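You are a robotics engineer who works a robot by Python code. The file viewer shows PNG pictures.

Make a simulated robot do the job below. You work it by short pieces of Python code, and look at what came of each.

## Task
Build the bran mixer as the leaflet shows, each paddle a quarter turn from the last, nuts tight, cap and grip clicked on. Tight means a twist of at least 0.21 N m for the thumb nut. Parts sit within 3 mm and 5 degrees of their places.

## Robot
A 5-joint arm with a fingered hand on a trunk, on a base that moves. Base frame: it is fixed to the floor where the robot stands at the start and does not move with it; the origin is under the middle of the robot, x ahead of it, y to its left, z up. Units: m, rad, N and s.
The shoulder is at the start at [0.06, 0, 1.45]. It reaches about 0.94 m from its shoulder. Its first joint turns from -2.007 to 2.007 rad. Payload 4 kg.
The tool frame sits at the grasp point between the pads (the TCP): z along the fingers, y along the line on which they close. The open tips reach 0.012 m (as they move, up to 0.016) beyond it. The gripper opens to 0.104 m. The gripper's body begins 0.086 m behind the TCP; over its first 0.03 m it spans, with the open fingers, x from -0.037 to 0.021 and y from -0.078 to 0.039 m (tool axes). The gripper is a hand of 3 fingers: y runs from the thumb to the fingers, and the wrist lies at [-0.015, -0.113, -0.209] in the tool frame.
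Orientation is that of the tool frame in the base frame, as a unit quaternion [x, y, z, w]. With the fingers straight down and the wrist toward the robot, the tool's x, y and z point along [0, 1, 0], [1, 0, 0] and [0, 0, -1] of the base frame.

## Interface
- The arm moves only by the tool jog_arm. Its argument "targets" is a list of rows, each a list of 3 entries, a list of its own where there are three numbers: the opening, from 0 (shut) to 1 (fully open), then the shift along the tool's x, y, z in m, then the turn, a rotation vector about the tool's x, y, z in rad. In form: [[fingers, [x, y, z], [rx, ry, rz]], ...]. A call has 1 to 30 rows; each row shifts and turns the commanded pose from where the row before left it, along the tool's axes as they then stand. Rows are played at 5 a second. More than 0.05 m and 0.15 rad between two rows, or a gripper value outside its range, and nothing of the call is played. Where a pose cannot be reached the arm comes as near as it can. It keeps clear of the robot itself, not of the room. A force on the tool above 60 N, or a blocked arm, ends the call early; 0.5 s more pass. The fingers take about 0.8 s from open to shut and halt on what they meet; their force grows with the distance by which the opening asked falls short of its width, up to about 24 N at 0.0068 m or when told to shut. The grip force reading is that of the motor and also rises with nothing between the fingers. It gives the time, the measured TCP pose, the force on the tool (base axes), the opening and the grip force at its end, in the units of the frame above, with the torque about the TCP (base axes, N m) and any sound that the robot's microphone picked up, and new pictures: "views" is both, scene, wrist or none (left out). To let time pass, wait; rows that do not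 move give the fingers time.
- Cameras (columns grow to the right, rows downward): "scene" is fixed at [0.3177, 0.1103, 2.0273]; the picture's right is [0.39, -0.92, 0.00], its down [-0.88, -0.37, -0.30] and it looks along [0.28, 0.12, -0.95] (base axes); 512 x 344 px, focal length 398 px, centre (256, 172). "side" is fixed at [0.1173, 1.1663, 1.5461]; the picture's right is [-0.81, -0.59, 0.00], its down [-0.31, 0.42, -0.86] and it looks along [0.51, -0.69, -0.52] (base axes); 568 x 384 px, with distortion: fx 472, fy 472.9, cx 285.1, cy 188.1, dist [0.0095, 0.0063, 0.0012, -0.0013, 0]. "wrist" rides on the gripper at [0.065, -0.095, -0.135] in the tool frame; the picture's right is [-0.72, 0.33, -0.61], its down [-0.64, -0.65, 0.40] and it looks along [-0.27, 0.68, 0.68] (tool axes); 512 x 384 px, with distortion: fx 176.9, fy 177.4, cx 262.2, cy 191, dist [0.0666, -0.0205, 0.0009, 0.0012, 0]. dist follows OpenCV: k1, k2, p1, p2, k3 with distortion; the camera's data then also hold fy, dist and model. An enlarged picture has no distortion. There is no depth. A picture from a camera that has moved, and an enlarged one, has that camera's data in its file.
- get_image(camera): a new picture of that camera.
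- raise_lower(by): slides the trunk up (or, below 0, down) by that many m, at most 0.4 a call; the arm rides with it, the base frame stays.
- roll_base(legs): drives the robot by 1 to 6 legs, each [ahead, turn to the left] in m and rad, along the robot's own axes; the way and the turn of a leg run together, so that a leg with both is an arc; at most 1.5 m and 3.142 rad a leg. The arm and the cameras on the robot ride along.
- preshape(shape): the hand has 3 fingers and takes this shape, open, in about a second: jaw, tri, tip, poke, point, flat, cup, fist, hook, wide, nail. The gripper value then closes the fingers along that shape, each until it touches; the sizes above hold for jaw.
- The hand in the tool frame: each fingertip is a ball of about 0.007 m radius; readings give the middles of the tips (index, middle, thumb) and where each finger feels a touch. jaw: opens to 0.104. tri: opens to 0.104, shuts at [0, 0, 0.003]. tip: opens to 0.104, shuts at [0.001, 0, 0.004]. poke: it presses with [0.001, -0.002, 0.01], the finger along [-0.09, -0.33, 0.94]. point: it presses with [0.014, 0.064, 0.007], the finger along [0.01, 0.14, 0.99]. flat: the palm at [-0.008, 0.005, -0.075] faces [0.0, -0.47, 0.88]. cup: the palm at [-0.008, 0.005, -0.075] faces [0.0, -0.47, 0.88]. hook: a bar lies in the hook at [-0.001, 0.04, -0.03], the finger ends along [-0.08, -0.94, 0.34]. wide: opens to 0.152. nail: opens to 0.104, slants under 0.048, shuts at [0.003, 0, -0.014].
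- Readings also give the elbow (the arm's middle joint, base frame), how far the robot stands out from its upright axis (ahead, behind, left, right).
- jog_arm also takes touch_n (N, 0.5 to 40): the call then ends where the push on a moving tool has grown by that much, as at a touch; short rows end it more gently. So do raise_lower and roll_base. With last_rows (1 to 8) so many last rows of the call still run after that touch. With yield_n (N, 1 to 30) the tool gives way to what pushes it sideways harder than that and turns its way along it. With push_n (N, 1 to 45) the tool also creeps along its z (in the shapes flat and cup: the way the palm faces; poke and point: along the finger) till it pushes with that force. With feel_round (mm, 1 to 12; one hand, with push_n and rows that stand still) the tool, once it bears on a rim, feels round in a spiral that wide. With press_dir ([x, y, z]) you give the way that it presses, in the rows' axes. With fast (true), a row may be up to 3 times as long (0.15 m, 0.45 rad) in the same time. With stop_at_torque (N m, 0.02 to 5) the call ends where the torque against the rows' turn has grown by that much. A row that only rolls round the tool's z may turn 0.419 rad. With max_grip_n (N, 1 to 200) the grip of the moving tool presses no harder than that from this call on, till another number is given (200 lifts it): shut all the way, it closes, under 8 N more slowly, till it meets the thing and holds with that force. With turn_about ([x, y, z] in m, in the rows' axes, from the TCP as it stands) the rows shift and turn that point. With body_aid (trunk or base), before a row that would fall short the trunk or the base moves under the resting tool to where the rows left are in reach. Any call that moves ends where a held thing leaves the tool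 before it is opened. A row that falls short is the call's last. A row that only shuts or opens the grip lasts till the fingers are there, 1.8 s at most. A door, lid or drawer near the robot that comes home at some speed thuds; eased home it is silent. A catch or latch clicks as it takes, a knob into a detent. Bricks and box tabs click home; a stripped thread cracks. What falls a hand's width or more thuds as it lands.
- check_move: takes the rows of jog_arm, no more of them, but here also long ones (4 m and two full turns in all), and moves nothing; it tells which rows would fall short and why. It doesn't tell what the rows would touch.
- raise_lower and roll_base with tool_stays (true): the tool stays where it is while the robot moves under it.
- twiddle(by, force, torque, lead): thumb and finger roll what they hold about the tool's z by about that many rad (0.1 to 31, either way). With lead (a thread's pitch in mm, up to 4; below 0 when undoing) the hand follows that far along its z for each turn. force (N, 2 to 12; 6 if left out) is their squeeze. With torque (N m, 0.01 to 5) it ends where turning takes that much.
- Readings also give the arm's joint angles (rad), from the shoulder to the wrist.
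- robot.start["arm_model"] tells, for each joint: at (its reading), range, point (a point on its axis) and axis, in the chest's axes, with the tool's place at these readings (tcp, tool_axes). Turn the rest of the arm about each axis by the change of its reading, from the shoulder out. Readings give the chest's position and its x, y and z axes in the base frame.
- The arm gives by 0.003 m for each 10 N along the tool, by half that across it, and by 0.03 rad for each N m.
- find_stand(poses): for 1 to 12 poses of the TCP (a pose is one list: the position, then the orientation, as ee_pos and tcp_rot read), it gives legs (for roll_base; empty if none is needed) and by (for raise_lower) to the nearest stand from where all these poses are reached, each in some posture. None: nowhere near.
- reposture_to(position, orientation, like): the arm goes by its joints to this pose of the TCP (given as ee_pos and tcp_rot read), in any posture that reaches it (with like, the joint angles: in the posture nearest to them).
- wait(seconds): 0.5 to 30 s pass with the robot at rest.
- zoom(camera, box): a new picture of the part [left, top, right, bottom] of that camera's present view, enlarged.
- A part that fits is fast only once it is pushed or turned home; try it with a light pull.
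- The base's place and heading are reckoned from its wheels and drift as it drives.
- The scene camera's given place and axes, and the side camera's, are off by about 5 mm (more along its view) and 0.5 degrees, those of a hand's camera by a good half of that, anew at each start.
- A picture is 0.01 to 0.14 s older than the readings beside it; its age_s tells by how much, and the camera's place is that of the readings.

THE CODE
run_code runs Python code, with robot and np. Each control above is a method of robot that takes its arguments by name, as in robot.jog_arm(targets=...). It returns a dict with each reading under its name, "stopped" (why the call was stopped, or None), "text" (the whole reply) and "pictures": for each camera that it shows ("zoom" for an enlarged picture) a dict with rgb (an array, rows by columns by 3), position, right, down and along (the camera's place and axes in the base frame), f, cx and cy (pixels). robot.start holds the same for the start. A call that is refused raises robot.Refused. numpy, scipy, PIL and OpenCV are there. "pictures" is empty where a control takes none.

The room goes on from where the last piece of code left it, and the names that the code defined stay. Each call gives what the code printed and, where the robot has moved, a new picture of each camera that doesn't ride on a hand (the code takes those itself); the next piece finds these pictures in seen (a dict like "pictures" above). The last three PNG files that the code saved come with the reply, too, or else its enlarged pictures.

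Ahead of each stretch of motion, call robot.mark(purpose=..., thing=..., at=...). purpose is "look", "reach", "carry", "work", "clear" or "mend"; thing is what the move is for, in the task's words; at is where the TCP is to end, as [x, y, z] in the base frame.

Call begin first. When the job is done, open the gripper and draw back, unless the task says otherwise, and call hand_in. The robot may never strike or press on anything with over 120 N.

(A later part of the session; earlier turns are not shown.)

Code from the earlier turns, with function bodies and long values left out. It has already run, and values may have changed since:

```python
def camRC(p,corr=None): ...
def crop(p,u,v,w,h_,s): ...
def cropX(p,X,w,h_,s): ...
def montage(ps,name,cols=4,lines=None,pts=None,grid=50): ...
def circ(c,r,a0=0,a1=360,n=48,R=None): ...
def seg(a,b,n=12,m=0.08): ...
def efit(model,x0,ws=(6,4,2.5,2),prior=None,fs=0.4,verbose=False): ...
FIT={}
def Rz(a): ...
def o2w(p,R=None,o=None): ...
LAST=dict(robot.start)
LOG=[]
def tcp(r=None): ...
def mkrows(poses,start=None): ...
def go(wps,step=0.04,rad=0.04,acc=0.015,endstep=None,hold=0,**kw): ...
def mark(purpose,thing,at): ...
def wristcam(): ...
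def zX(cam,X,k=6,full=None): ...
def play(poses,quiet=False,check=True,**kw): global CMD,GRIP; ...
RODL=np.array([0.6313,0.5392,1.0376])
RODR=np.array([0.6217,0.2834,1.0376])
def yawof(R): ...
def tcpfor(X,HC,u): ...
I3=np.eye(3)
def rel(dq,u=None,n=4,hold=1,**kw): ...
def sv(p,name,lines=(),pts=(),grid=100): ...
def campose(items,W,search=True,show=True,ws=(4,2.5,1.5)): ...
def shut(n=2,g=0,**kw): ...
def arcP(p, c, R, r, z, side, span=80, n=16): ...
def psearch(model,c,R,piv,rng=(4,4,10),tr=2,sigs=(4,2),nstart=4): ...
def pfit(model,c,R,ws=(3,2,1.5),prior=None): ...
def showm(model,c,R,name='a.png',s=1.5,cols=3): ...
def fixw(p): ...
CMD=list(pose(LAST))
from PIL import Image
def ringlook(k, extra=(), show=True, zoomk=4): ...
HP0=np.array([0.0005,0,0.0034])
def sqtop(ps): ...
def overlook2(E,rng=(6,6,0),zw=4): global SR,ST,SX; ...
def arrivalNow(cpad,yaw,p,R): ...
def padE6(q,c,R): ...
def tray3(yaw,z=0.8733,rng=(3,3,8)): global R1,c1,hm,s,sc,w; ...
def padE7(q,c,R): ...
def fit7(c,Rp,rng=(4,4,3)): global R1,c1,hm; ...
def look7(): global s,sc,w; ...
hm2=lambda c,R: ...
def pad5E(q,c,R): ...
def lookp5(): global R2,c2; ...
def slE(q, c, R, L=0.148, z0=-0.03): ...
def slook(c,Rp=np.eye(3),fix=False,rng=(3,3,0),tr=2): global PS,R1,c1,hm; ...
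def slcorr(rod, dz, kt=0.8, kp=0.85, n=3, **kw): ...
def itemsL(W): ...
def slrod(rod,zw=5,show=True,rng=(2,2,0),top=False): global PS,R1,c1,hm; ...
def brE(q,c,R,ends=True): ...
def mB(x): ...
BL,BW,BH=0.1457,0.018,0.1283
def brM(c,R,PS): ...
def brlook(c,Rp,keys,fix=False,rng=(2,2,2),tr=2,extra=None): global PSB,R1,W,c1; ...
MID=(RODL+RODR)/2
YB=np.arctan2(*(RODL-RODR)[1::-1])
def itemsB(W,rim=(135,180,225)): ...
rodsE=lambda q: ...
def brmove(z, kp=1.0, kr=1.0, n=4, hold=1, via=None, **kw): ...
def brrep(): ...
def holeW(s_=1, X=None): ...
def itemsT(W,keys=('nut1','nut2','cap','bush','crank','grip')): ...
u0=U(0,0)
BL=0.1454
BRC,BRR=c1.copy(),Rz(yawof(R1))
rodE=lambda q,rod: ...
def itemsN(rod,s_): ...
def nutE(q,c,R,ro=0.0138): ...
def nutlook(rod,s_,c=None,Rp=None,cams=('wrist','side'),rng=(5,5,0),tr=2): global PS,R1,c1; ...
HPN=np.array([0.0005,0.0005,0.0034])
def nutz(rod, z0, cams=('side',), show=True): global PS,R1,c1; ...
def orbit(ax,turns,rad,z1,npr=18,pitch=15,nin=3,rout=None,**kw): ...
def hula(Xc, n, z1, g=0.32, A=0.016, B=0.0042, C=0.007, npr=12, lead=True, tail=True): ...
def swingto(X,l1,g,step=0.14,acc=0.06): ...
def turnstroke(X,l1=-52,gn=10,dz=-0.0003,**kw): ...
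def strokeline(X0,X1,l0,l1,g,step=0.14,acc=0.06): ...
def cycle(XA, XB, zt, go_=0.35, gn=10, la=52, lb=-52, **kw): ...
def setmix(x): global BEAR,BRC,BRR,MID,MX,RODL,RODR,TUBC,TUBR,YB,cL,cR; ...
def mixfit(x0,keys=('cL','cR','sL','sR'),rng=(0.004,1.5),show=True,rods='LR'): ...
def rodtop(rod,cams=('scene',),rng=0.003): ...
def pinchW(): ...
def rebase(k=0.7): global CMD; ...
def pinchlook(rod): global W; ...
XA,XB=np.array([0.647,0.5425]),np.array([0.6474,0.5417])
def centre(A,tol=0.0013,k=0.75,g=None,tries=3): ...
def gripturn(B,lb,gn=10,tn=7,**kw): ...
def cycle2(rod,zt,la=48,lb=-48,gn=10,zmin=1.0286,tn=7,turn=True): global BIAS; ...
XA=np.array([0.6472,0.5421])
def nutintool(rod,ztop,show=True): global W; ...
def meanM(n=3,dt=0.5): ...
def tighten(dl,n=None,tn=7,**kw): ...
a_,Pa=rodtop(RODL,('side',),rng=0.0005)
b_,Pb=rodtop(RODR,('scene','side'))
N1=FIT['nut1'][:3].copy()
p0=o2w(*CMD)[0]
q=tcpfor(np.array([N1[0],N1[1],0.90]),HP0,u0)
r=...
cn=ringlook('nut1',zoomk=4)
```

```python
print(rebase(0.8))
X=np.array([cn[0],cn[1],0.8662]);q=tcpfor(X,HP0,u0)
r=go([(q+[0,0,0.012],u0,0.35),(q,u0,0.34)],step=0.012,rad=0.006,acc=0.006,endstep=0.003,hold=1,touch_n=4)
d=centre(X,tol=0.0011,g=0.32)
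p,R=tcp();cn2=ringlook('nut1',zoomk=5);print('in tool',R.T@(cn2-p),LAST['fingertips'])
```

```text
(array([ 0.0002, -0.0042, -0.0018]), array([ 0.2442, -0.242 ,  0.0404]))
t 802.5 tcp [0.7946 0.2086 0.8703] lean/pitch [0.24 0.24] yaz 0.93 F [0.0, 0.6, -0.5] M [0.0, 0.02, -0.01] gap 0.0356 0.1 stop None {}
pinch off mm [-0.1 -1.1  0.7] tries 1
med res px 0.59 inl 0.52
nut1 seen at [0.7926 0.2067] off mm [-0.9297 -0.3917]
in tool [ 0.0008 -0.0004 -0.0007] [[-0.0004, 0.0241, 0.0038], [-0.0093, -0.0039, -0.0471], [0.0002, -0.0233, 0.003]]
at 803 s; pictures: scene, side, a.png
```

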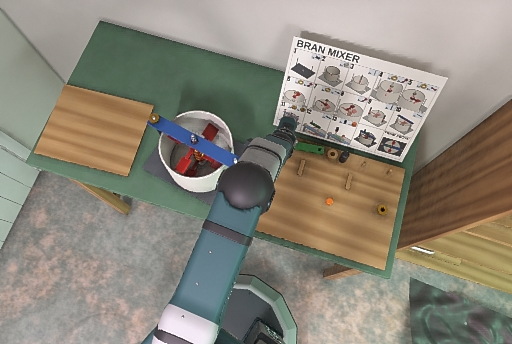

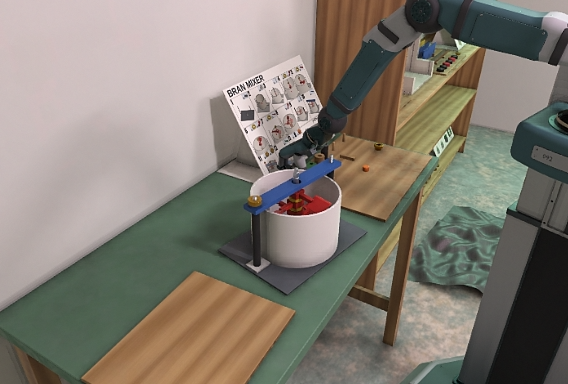

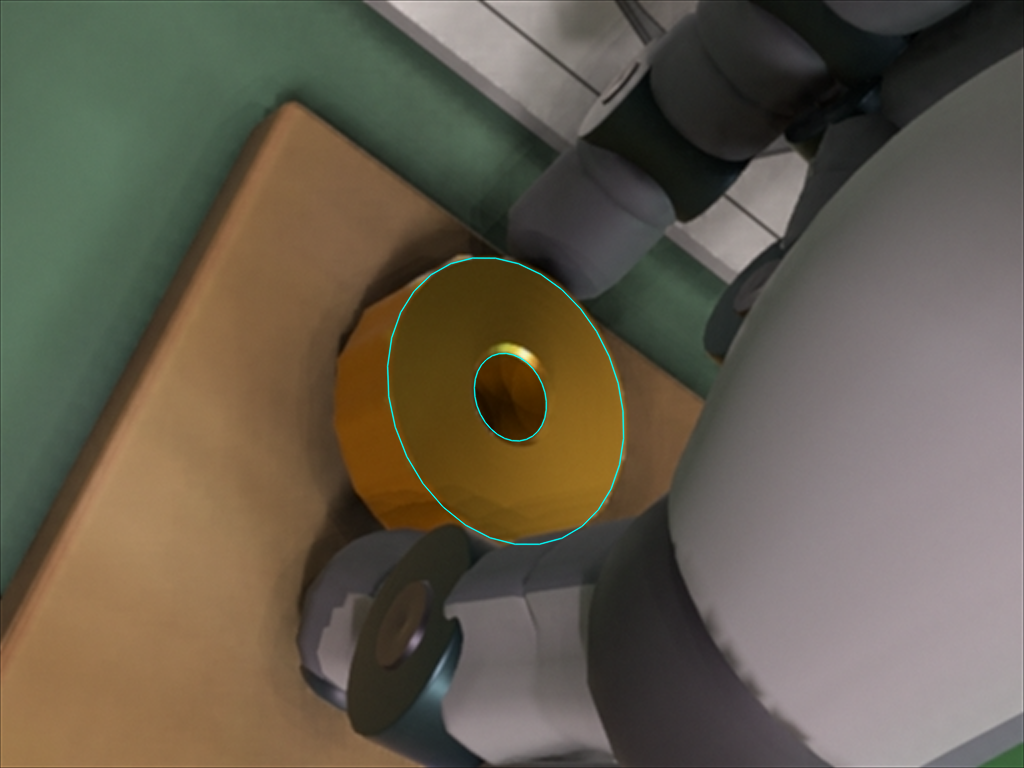

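```python
r=shut(2,g=0,max_grip_n=8);print(LAST['fingertips'])
def brE2(c,R,PS):
    P=lambda *v:c+R@np.array(v);o=[]
    for k,q in PS.items():
        s_=1 if k[-1]=='L' else -1;v=R.T@(camRC(q)[1]-c);sy=1 if v[1]>0 else -1
        o+=[(q,seg(P(s_*0.06,-sy*BW,0),P(s_*0.11,-sy*BW,0),10)),(q,seg(P(s_*0.08,sy*BW,-0.0102),P(s_*BL,sy*BW,-0.0102),12))]
        if k=='sL':o+=[(q,seg(P(BL,-BW,-0.0102),P(BL,BW,-0.0102),8))]
        if k[1]=='R':o+=[(q,seg(P(-BL,-BW*0.1,0),P(-BL,BW,0),6) if k=='sR' else seg(P(-BL,-BW,-0.0102),P(-BL,BW,-0.0102),8))]
    return o
def brfit(keys):
    global BRC,BRR
    PS={k:zX({'s':'side','c':'scene'}[k[0]],BRC+BRR@[0.11 if k[1]=='L' else -0.11,0,0],6) for k in keys}
    x=efit(lambda x:brE2(np.r_[x[:2],1.0172],Rz(x[2]),PS),[BRC[0],BRC[1],yawof(BRR)],ws=(5,3,2),verbose=True)
    print('bridge - rods',(x[:2]-MID[:2])*1000,np.degrees(x[2]-YB));BRC,BRR=np.r_[x[:2],1.0172],Rz(x[2]);showm(lambda c,R:brE2(c,R,PS),BRC,BRR,name='b.png',s=1.1)
mark('carry','thumb nut 2',(RODR[0],RODR[1],1.036))
p0=o2w(*CMD)[0];r=go([(p0+[0,0,0.015],u0),(p0+[-0.012,0,0.045],u0)],step=0.015,rad=0.008,acc=0.005,endstep=0.012);print(LAST['fingertips'])
brfit(('sL','sR','cL'))
t=LAST.get('touch')
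if t and t[0] and t[2] and np.linalg.norm(np.subtract(t[0],t[2]))>0.0255:
    HC,HR=np.array([0.0003,0,-0.0012]),tcp()[1].T
    q=tcpfor(RODR+[0,0,0.022],HC,u0);p0=o2w(*CMD)[0]
    r=go([(np.array([0.745,0.215,1.08]),u0),(q+[0.01,-0.008,0.028],u0),(q,u0)],step=0.035,rad=0.08,acc=0.01,endstep=0.004,hold=1);print(LAST['fingertips'])
    b=nutlook(RODR,-1)
```

```text
t 804.8 tcp [0.7917 0.2066 0.8702] lean/pitch [0.24 0.24] yaz 0.93 F [0.0, -0.2, 1.0] M [-0.03, -0.05, 0.01] gap 0.0244 8.5 stop None {'touch': [[-0.001, 0.0142, 0.0041], None, [0.0023, -0.0148, 0.0032]]}
[[-0.0001, 0.0188, 0.0041], [-0.0078, -0.0039, -0.054], [0.0, -0.0188, 0.0028]]
t 806.2 tcp [0.7797 0.2068 0.9158] lean/pitch [0.24 0.24] yaz 0.93 F [0.1, -0.9, -0.8] M [-0.01, 0.01, 0.05] gap 0.0249 8.2 stop None {'touch': [[0.0012, 0.0145, 0.0039], None, [0.0009, -0.0135, 0.0032]]}
[[0.0008, 0.0177, 0.0031], [-0.0068, -0.0037, -0.0577], [0.0003, -0.0202, 0.0032]]
med res px 0.16 inl 0.99
bridge - rods [-0.3326 -1.509 ] -0.01377659268046865
t 809.7 tcp [0.6222 0.287  1.0582] lean/pitch [0.06 0.25] yaz 10.26 F [-0.2, 0.8, -0.5] M [0.01, -0.01, -0.02] gap 0.0238 8.2 stop None {'touch': [[-0.0011, 0.0135, 0.0039], None, [0.0021, -0.0137, 0.003]]}
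[[-0.0008, 0.0195, 0.0042], [-0.0068, -0.0037, -0.0577], [0.0015, -0.0193, 0.0027]]
med res px 0.32 inl 0.75
camera shift mm [-0.591  12.9494  0.6273] rot deg [-2.6796 -0.101  -1.3364]
med res px 0.63 inl 0.53
c [0.6234 0.2903 1.0612] up [-0.0649 -0.0013  0.9979] yaw 7.8 | in hand [ 0.003   0.0018 -0.003 ] lean/pitch [-0.53  3.92] yaw -2.46
nut bottom - rod [1.97 2.97 9.61] tilt [-3.72 -0.07]
at 810 s; pictures: scene, side, b.png, a.png
```

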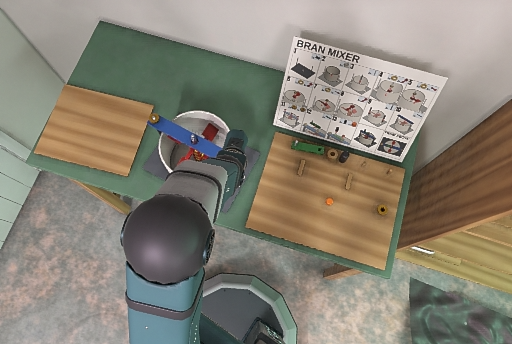

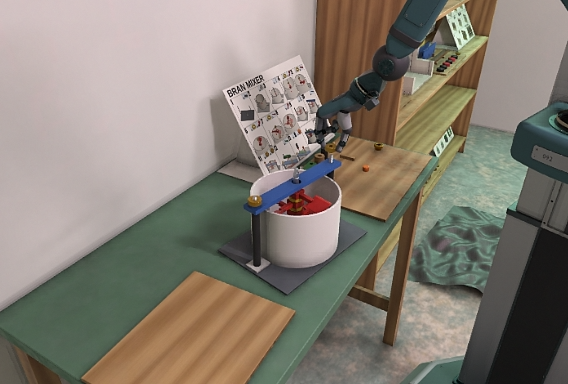

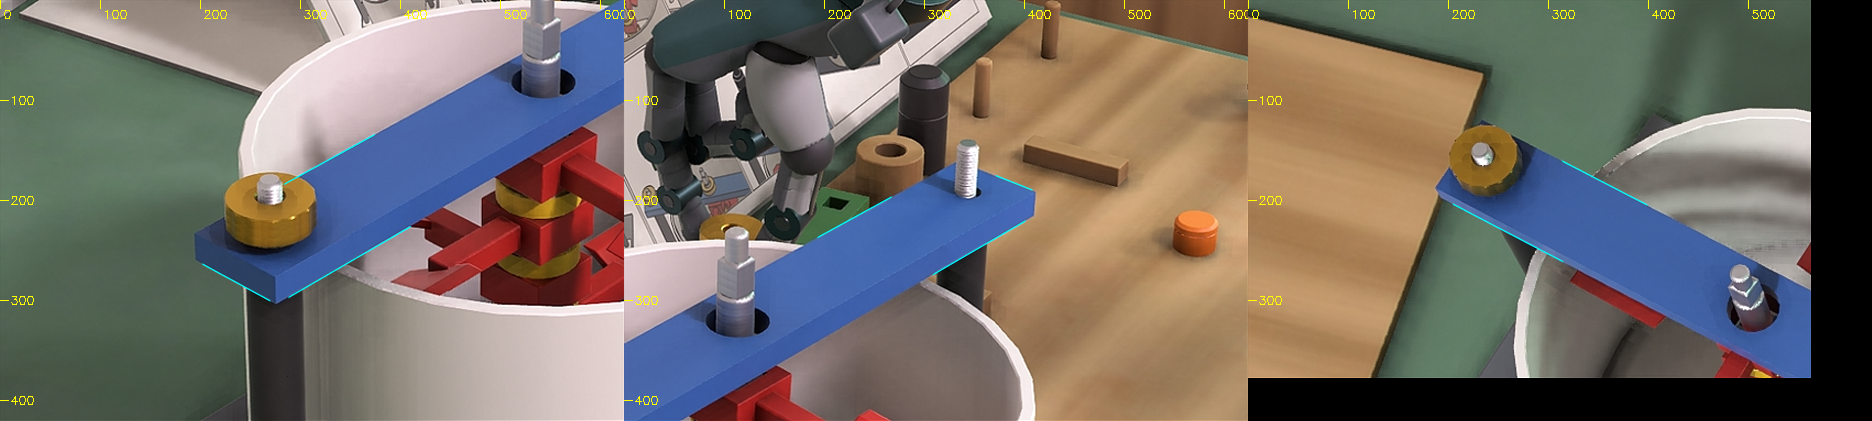

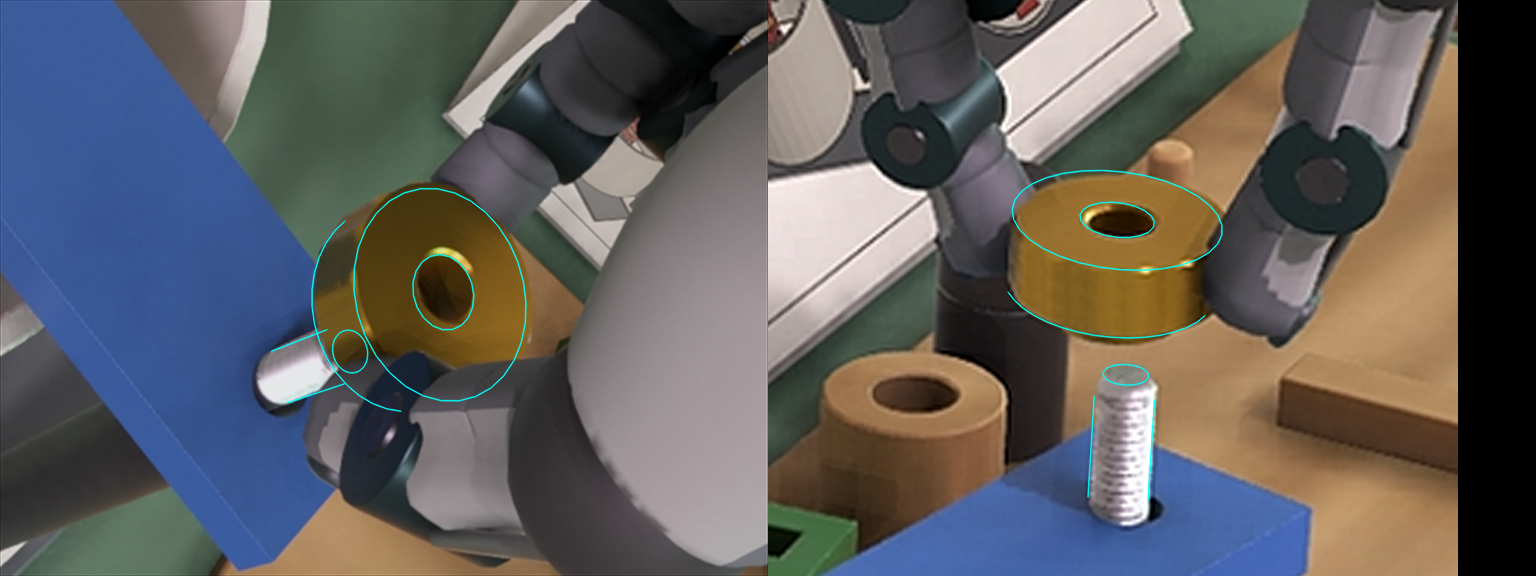

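```python
import inspect
p,R=tcp();print(p,pinchW(),HPN,RODR)
W=wristcam()
c=p+R@np.array([0.0003,0,-0.0012])
w=zX('wrist',c-[0,0,0.012],4,W);sd=zX('side',c,6);sc=zX('scene',c,6)
PS=[w,sd,sc]
ims=[crop(w,256,192,512,384,1.8),cropX(sd,c-[0,0,0.012],200,160,4.3)]
montage(ims,'a.png',cols=2,grid=0)
montage(ims,'b.png',cols=2,lines={i:nutE(q,c,np.eye(3))+rodE(q,RODR) for i,q in enumerate(PS[:2])},grid=0)
montage([crop(W,256,192,512,384,1.8),cropX(sc,c-[0,0,0.012],220,170,4)],'c.png',cols=2,lines={1:nutE(sc,c,np.eye(3))+rodE(sc,RODR)},grid=0)
```

```text
[0.6222 0.287  1.0582] [0.6226 0.2876 1.0547] [0.0005 0.0005 0.0034] [0.6224 0.2874 1.0376]
at 810 s; pictures: a.png, b.png, c.png
```

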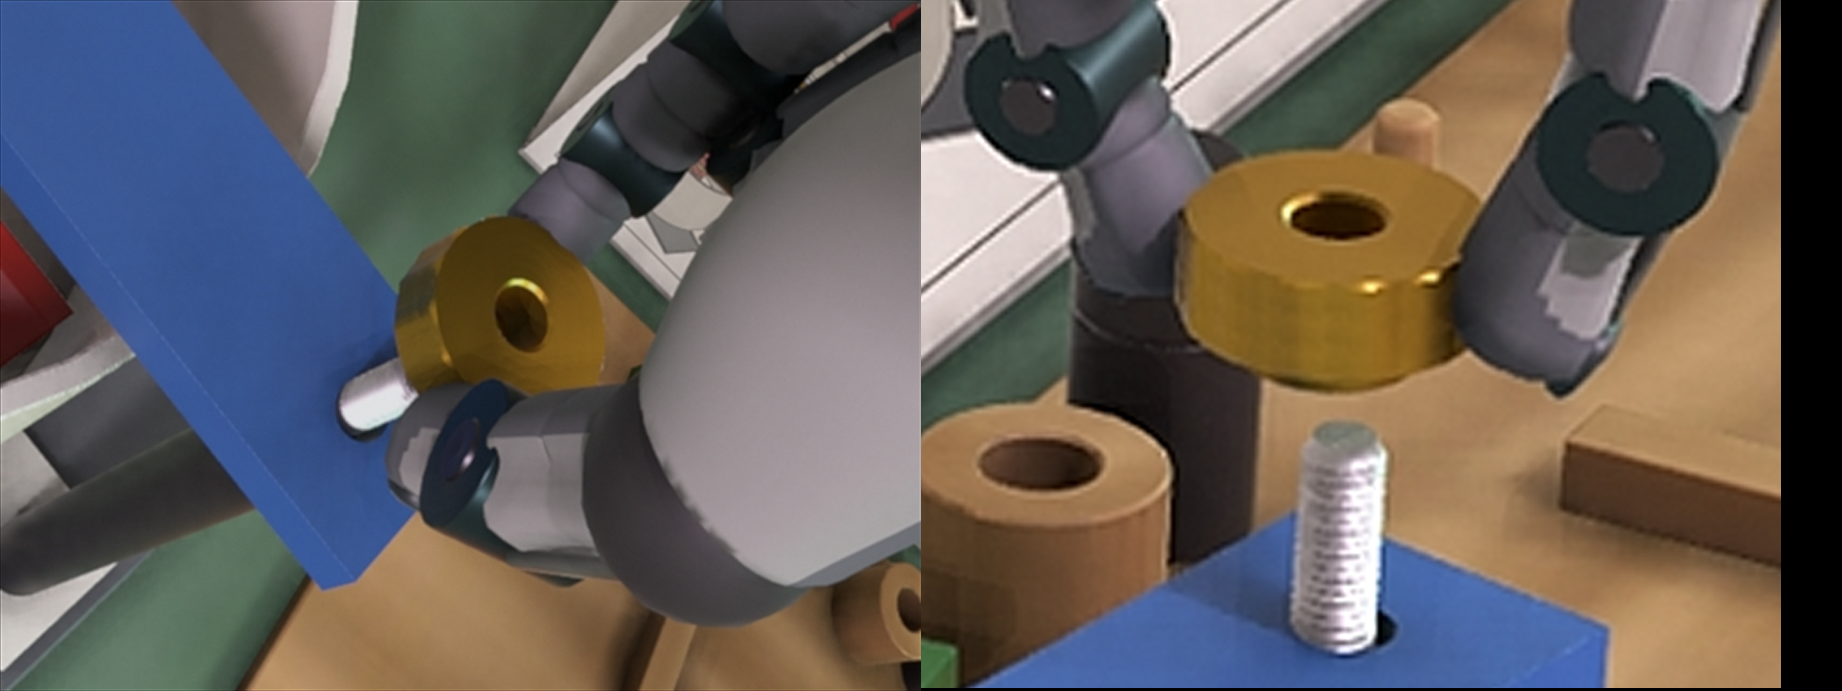

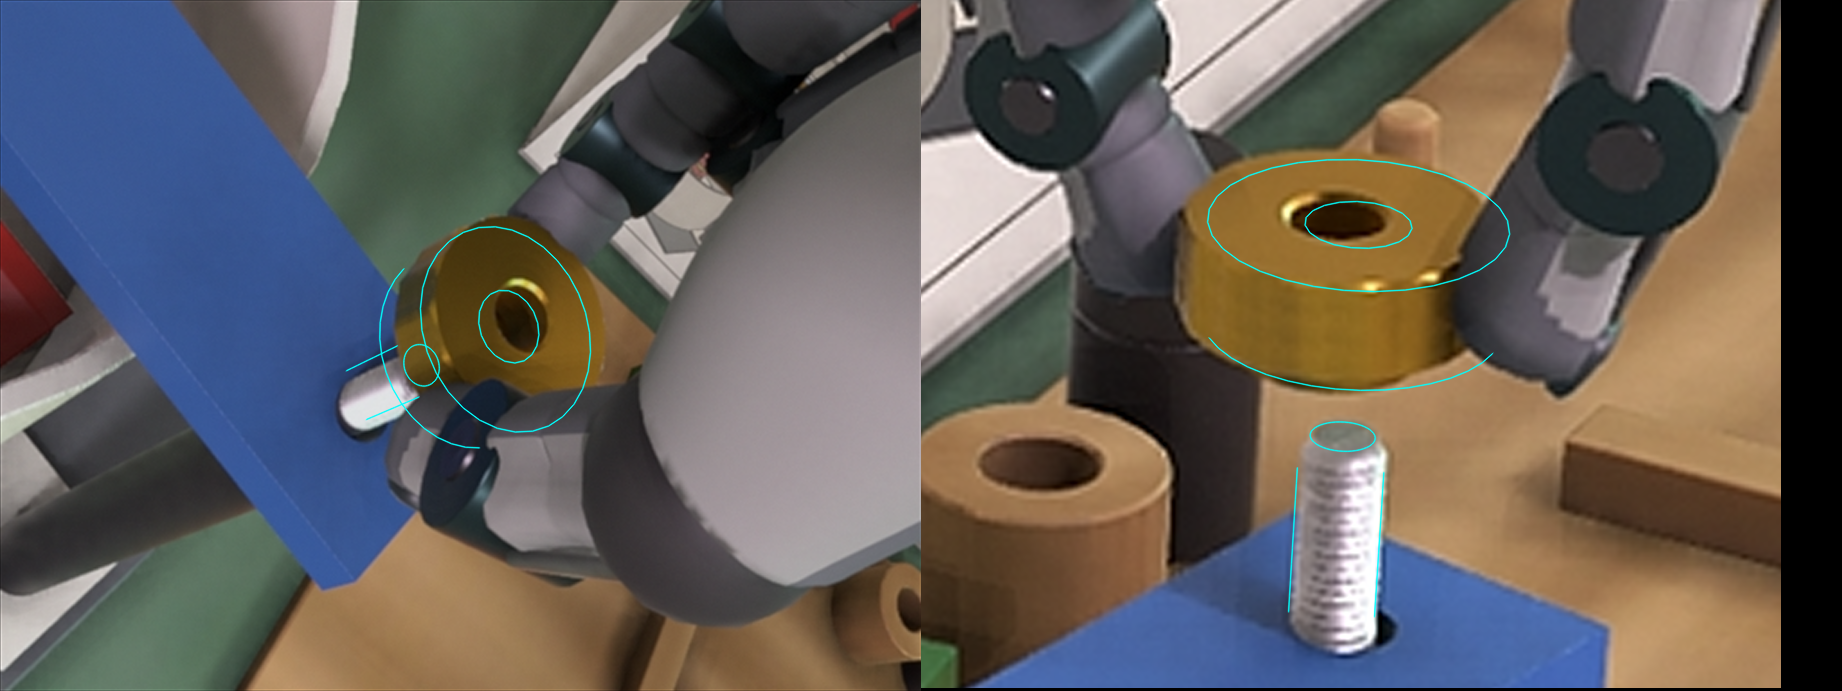

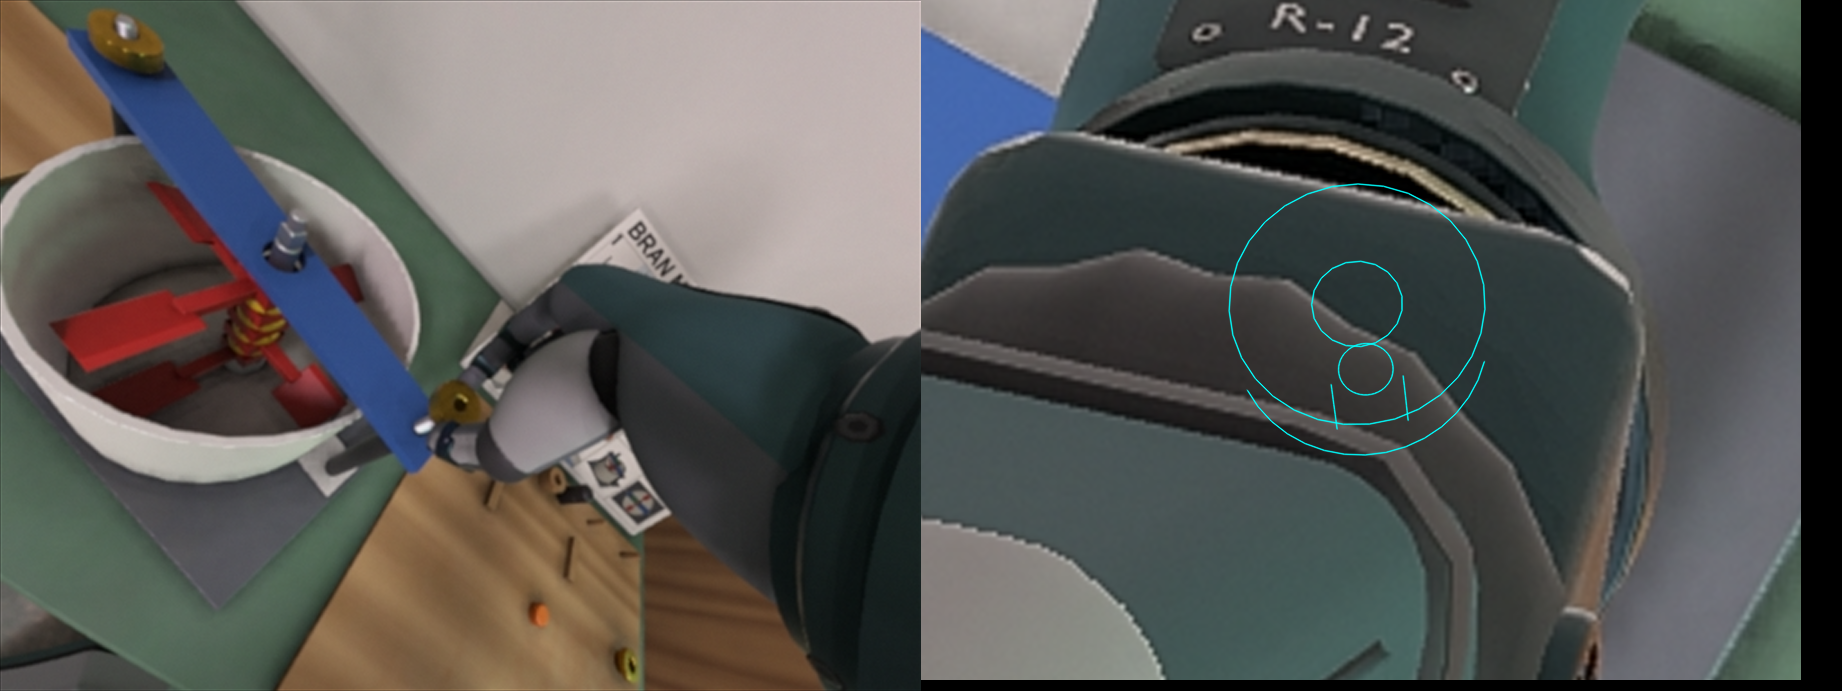

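```python
def itemsN2(W):
    it=itemsN(RODR,-1)(W)
    cn=np.array([RODL[0],RODL[1],1.0312])
    it.append((zX('wrist',cn,6,W),lambda q:[circ(cn,0.0138,n=32),arcP(q,cn,I3,0.0138,-0.010,1,70),circ(RODL,0.003,n=12)]))
    P=lambda *v:BRC+BRR@np.array(v)
    it.append((zX('wrist',BRC,4,W),lambda q:[seg(P(-0.04,BW,-0.01),P(0.06,BW,-0.01),14),seg(P(-0.04,-BW,0),P(-0.02,-BW,0),6),seg(P(0.03,-BW,0),P(0.06,-BW,0),6)]))
    return it
W=wristcam();it=itemsN2(W);x=campose(it,W,search=2,show=True);XW=(x,camRC(W)[1])
Image.open('a.png').save('b.png')
p,R=tcp();c=p+R@np.array([0.0003,0,-0.0012])
PS=[fixw(zX('wrist',c-[0,0,0.008],5,W)),zX('side',c,6)]
hm=lambda c,R:[(q,Q) for q in PS for Q in nutE(q,c,R)]
c1,R1=psearch(hm,c,np.eye(3),c,rng=(5,5,0),tr=3,nstart=2);c1,R1=pfit(hm,c1,R1,prior=lambda x:np.r_[(x[:3]-c)/0.004,x[3:]/0.2])
ims=[crop(q,256,192,512,384,1.8) if q['cam']=='wrist' else cropX(q,c1-[0,0,0.01],230,192,3.6) for q in PS]
montage(ims,'a.png',cols=2,lines={i:nutE(q,c1,R1)+rodE(q,RODR) for i,q in enumerate(PS)},grid=0)
b=c1-0.014*R1[:,2];print(c1,'nut bottom - rod',((b-RODR)*1000).round(2),'tilt',np.degrees(R1[:2,2]).round(2))
```

```text
med res px 0.28 inl 0.72
camera shift mm [ 0.1126 -0.0605 -4.0489] rot deg [ 0.4482 -0.472   0.1092]
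med res px 0.37 inl 0.68
[0.6231 0.289  1.0604] nut bottom - rod [1.01 1.29 8.78] tilt [-1.03  1.4 ]
at 810 s; pictures: b.png, a.png
```

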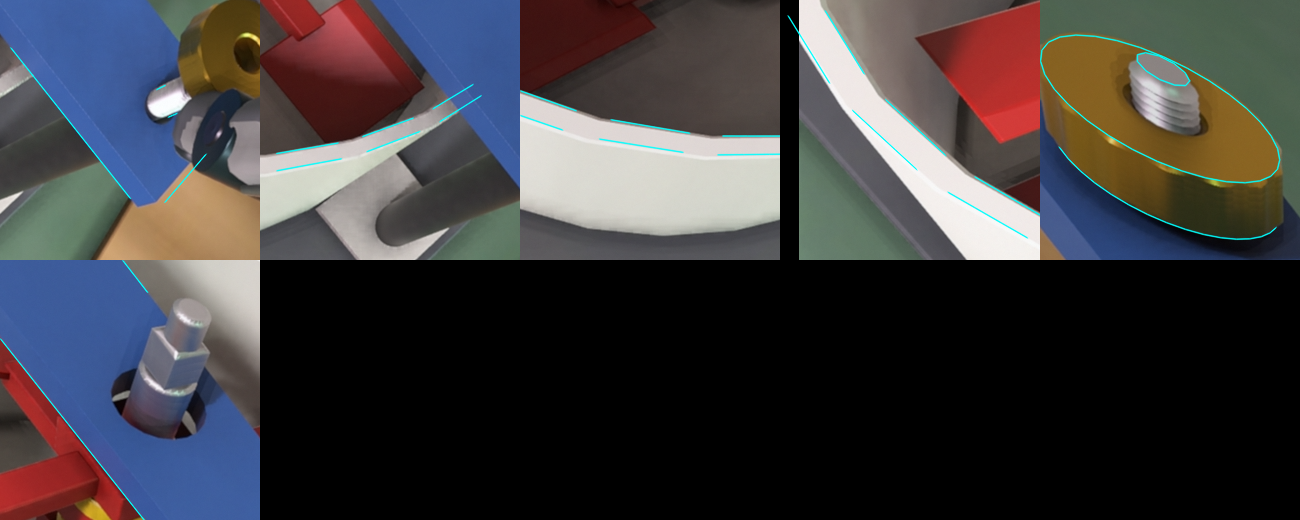

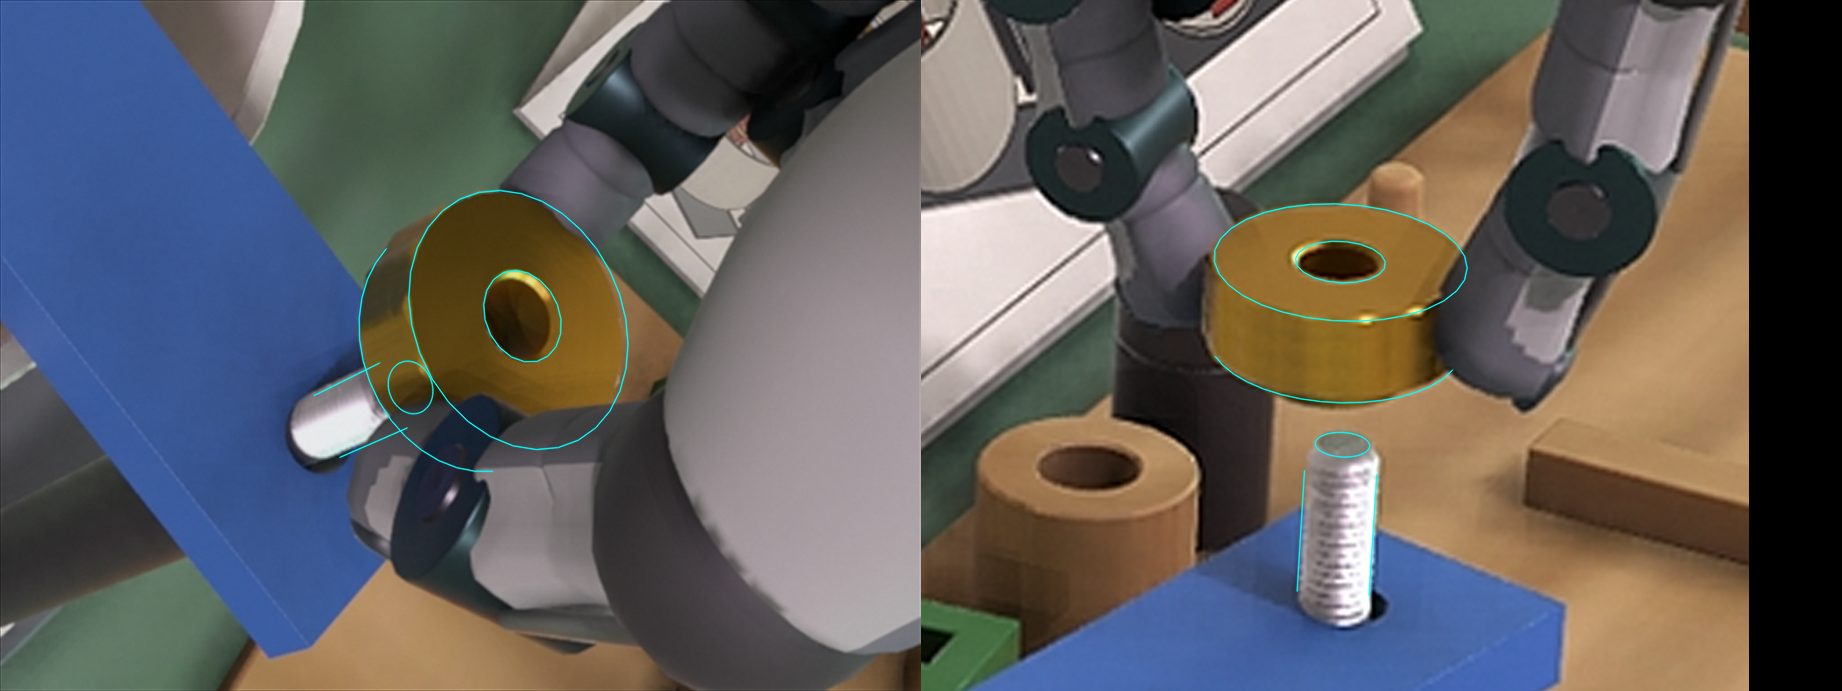

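```python
mark('carry','thumb nut 2',[RODR[0],RODR[1],1.035])
r=rel([-0.0008,-0.001,-0.006],n=3,hold=1,touch_n=3)
def nutlook2(c,Rp=np.eye(3)):
    global W,XW,PS,c1,R1
    W=wristcam();it=itemsN2(W);x=campose(it,W,search=2,show=False);XW=(x,camRC(W)[1])
    PS=[fixw(zX('wrist',c-[0,0,0.008],5,W)),zX('side',c,6)]
    hm=lambda c,R:[(q,Q) for q in PS for Q in nutE(q,c,R)]
    c1,R1=psearch(hm,c,Rp,c,rng=(3,3,0),tr=2,nstart=2);c1,R1=pfit(hm,c1,R1,prior=lambda x:np.r_[(x[:3]-c)/0.004,x[3:]/0.2])
    ims=[crop(q,256,192,512,384,1.8) if q['cam']=='wrist' else cropX(q,c1-[0,0,0.01],230,192,3.6) for q in PS]
    montage(ims,'a.png',cols=2,lines={i:nutE(q,c1,R1)+rodE(q,RODR) for i,q in enumerate(PS)},grid=0)
    b=c1-0.014*R1[:,2];print(c1,'nut bottom - rod',((b-RODR)*1000).round(2),'tilt',np.degrees(R1[:2,2]).round(2));return b
b=nutlook2(c1+(tcp()[0]-p),R1)
```

```text
t 810.7 tcp [0.6221 0.2846 1.054 ] lean/pitch [0.06 0.25] yaz 10.26 F [-0.5, 0.6, -0.6] M [0.04, 0.01, -0.01] gap 0.0238 8.7 stop None {'touch': [[-0.0008, 0.0145, 0.0045], None, [0.0012, -0.0133, 0.0036]]}
med res px 0.24 inl 0.74
camera shift mm [ 0.4331 -0.3066 -1.8882] rot deg [ 0.3519 -0.5975  0.159 ]
med res px 0.3 inl 0.77
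[0.622  0.2876 1.0554] nut bottom - rod [-0.39 -0.02  3.84] tilt [-0.13  1.01]
at 811 s; pictures: scene, side, a.png
```

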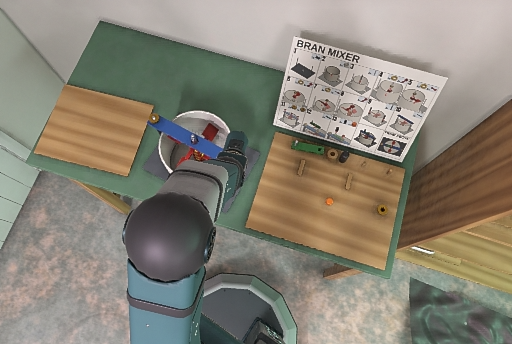

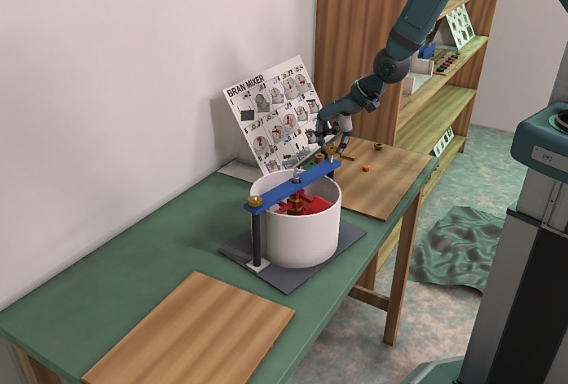

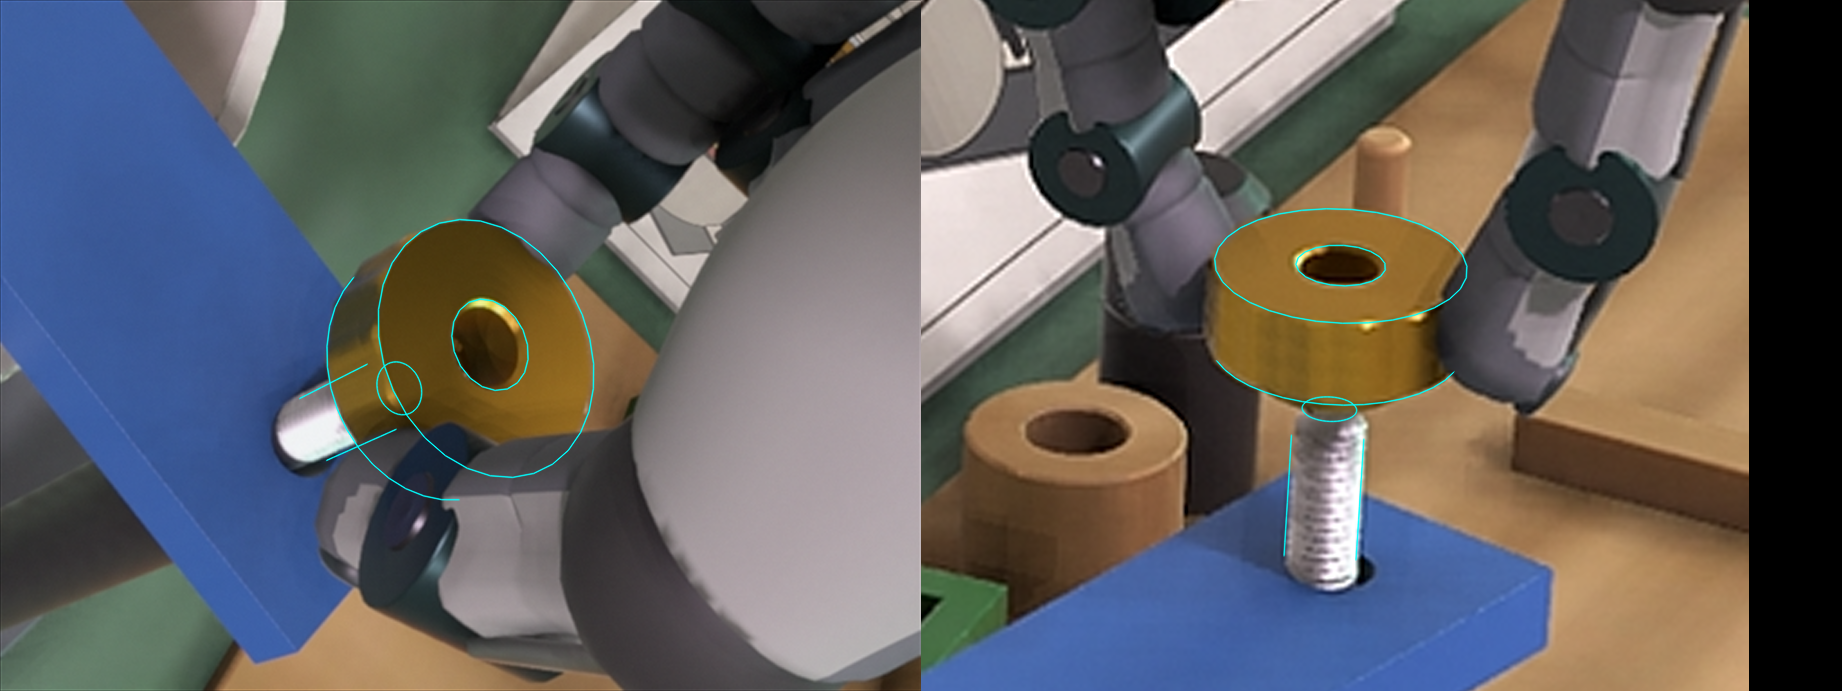

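```python
print(pinchW())
r=rel([0.0002,0.0001,-0.0198],n=8,hold=1,touch_n=3)
print(pinchW(),LAST['fingertips'])
zt=nutz(RODR,pinchW()[2]+0.005)
```

```text
[0.6225 0.2852 1.0505]
t 813.0 tcp [0.6211 0.2858 1.0341] lean/pitch [0.06 0.25] yaz 10.26 F [-0.6, 0.0, 1.1] M [-0.01, 0.0, -0.02] gap 0.0235 8.2 stop stopped in row 9: the force on the tool changed by as much as was asked; the commanded pose now lies on the row's line, as far along as the tool got {'touch': [[-0.0008, 0.0138, 0.0034], None, [0.0019, -0.0139, 0.0031]]}
[0.6215 0.2864 1.0306] [[-0.0008, 0.0195, 0.0042], [-0.0068, -0.0037, -0.0577], [0.0015, -0.0193, 0.0027]]
nut top 1.03666 side 0.14
at 813 s; pictures: scene, side, a.png
```

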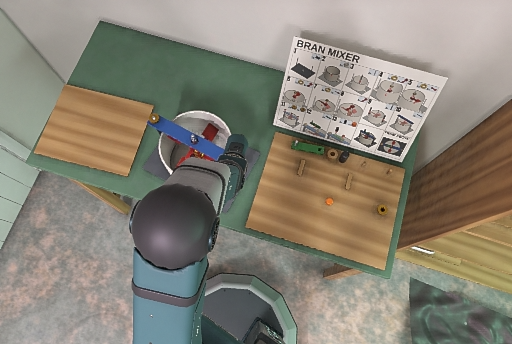

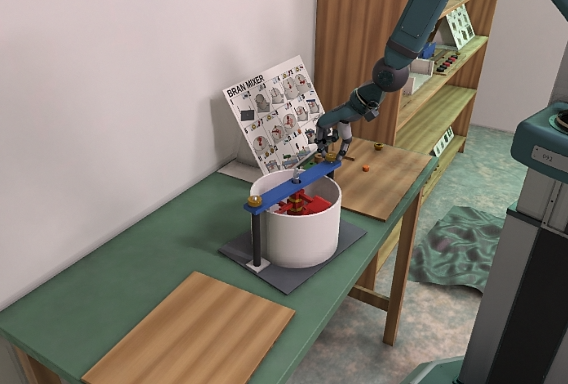

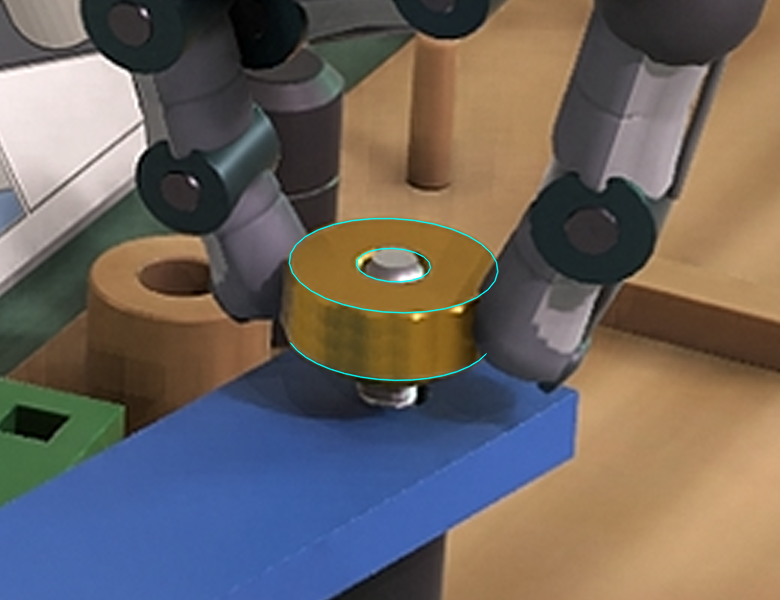

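```python
pc,Rc=o2w(*CMD);X0=pc+Rc@HPN
ps=strokeline(X0,X0,0,-48,0)+strokeline(X0,X0,-48,48,0.36)
rows,_=mkrows(ps[:30]);print(len(ps),robot.check_move(targets=rows)['text'][:300])
print(XA,XB,RODL)
mark('work','thumb nut 2',[RODR[0],RODR[1],1.033])
XR0=pinchW().copy()
B=np.r_[XR0[:2]+[0.0001,0.0002],XR0[2]+0.0001]
pc,Rc=o2w(*CMD);X0=pc+Rc@HPN
r=play(strokeline(X0,X0+(B-pinchW()),0.06,-48,0),touch_n=6)
print(pinchW(),LAST['fingertips'])
zt=nutz(RODR,zt)
```

```text
29 every row is in reach
fingertips at the last pose, as now bent (base frame): [[0.633, 0.306, 1.033], [0.587, 0.308, 1.08], [0.613, 0.274, 1.033]]
[0.6472 0.5421] [0.6474 0.5417] [0.6484 0.542  1.0376]
t 815.5 tcp [0.6187 0.2855 1.0337] lean/pitch [-48.22   0.02] yaz -37.14 F [0.0, -0.9, 0.4] M [-0.01, 0.01, 0.04] gap 0.0245 8.0 stop None {'touch': [[0.0, 0.0132, 0.0028], None, [0.001, -0.0147, 0.0033]]}
[0.6208 0.2875 1.0318] [[0.0003, 0.0188, 0.0036], [-0.0068, -0.0037, -0.0577], [-0.0001, -0.0189, 0.0018]]
nut top 1.03653 side 0.19
at 815 s; pictures: scene, side, a.png
```

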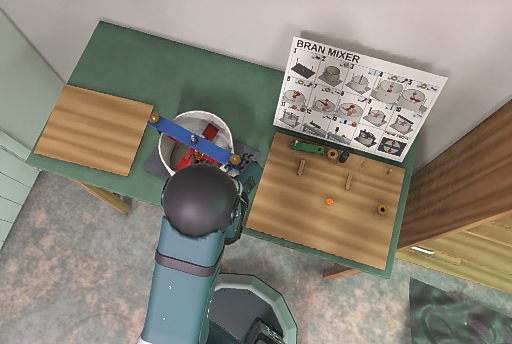

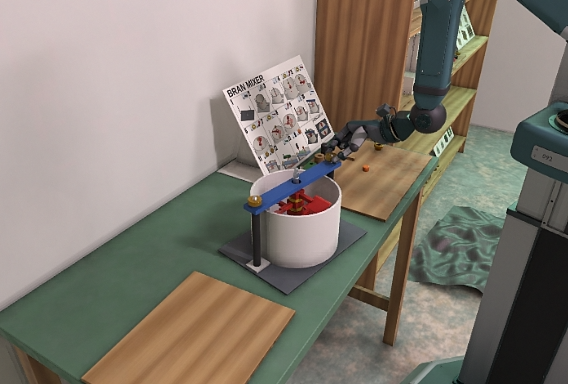

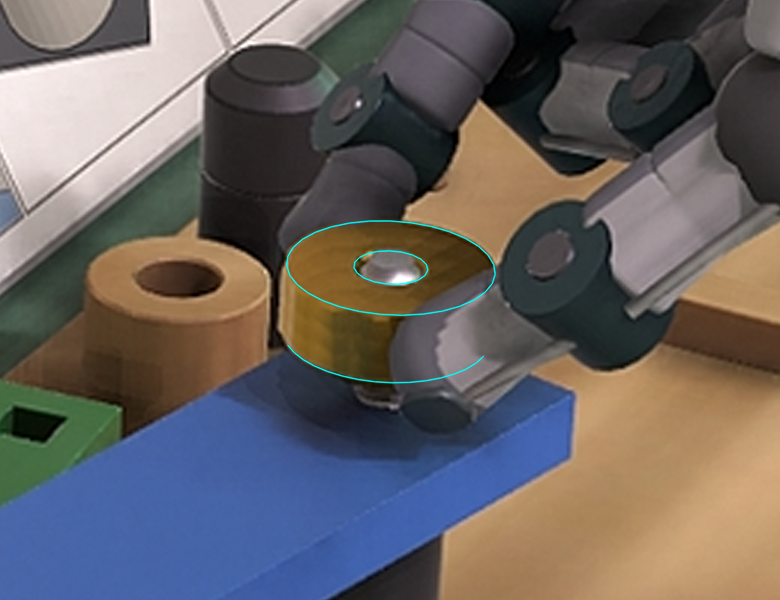

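```python
XA=np.array([0.6212,0.2873]);XB=np.array([0.6211,0.2871]);BIAS=np.zeros(3)
r=cycle2(RODR,zt,turn=False)
x_,ac,d_=nutintool(RODR,zt,show=False)
pinchlook(RODR)
sv(cropX(zX('side',RODR,6),RODR,260,200,3),'a.png',grid=0)
```

```text
arrive [ 1.3 -1.  -0.3] None
pinch off mm [ 1.3 -1.  -0.3] tries 0
axis (FK frame) [0.6266 0.2863] across -3.63 along 2.07 tips z 1.0326 1.0339
at 821 s; pictures: scene, side, c.png, a.png
```

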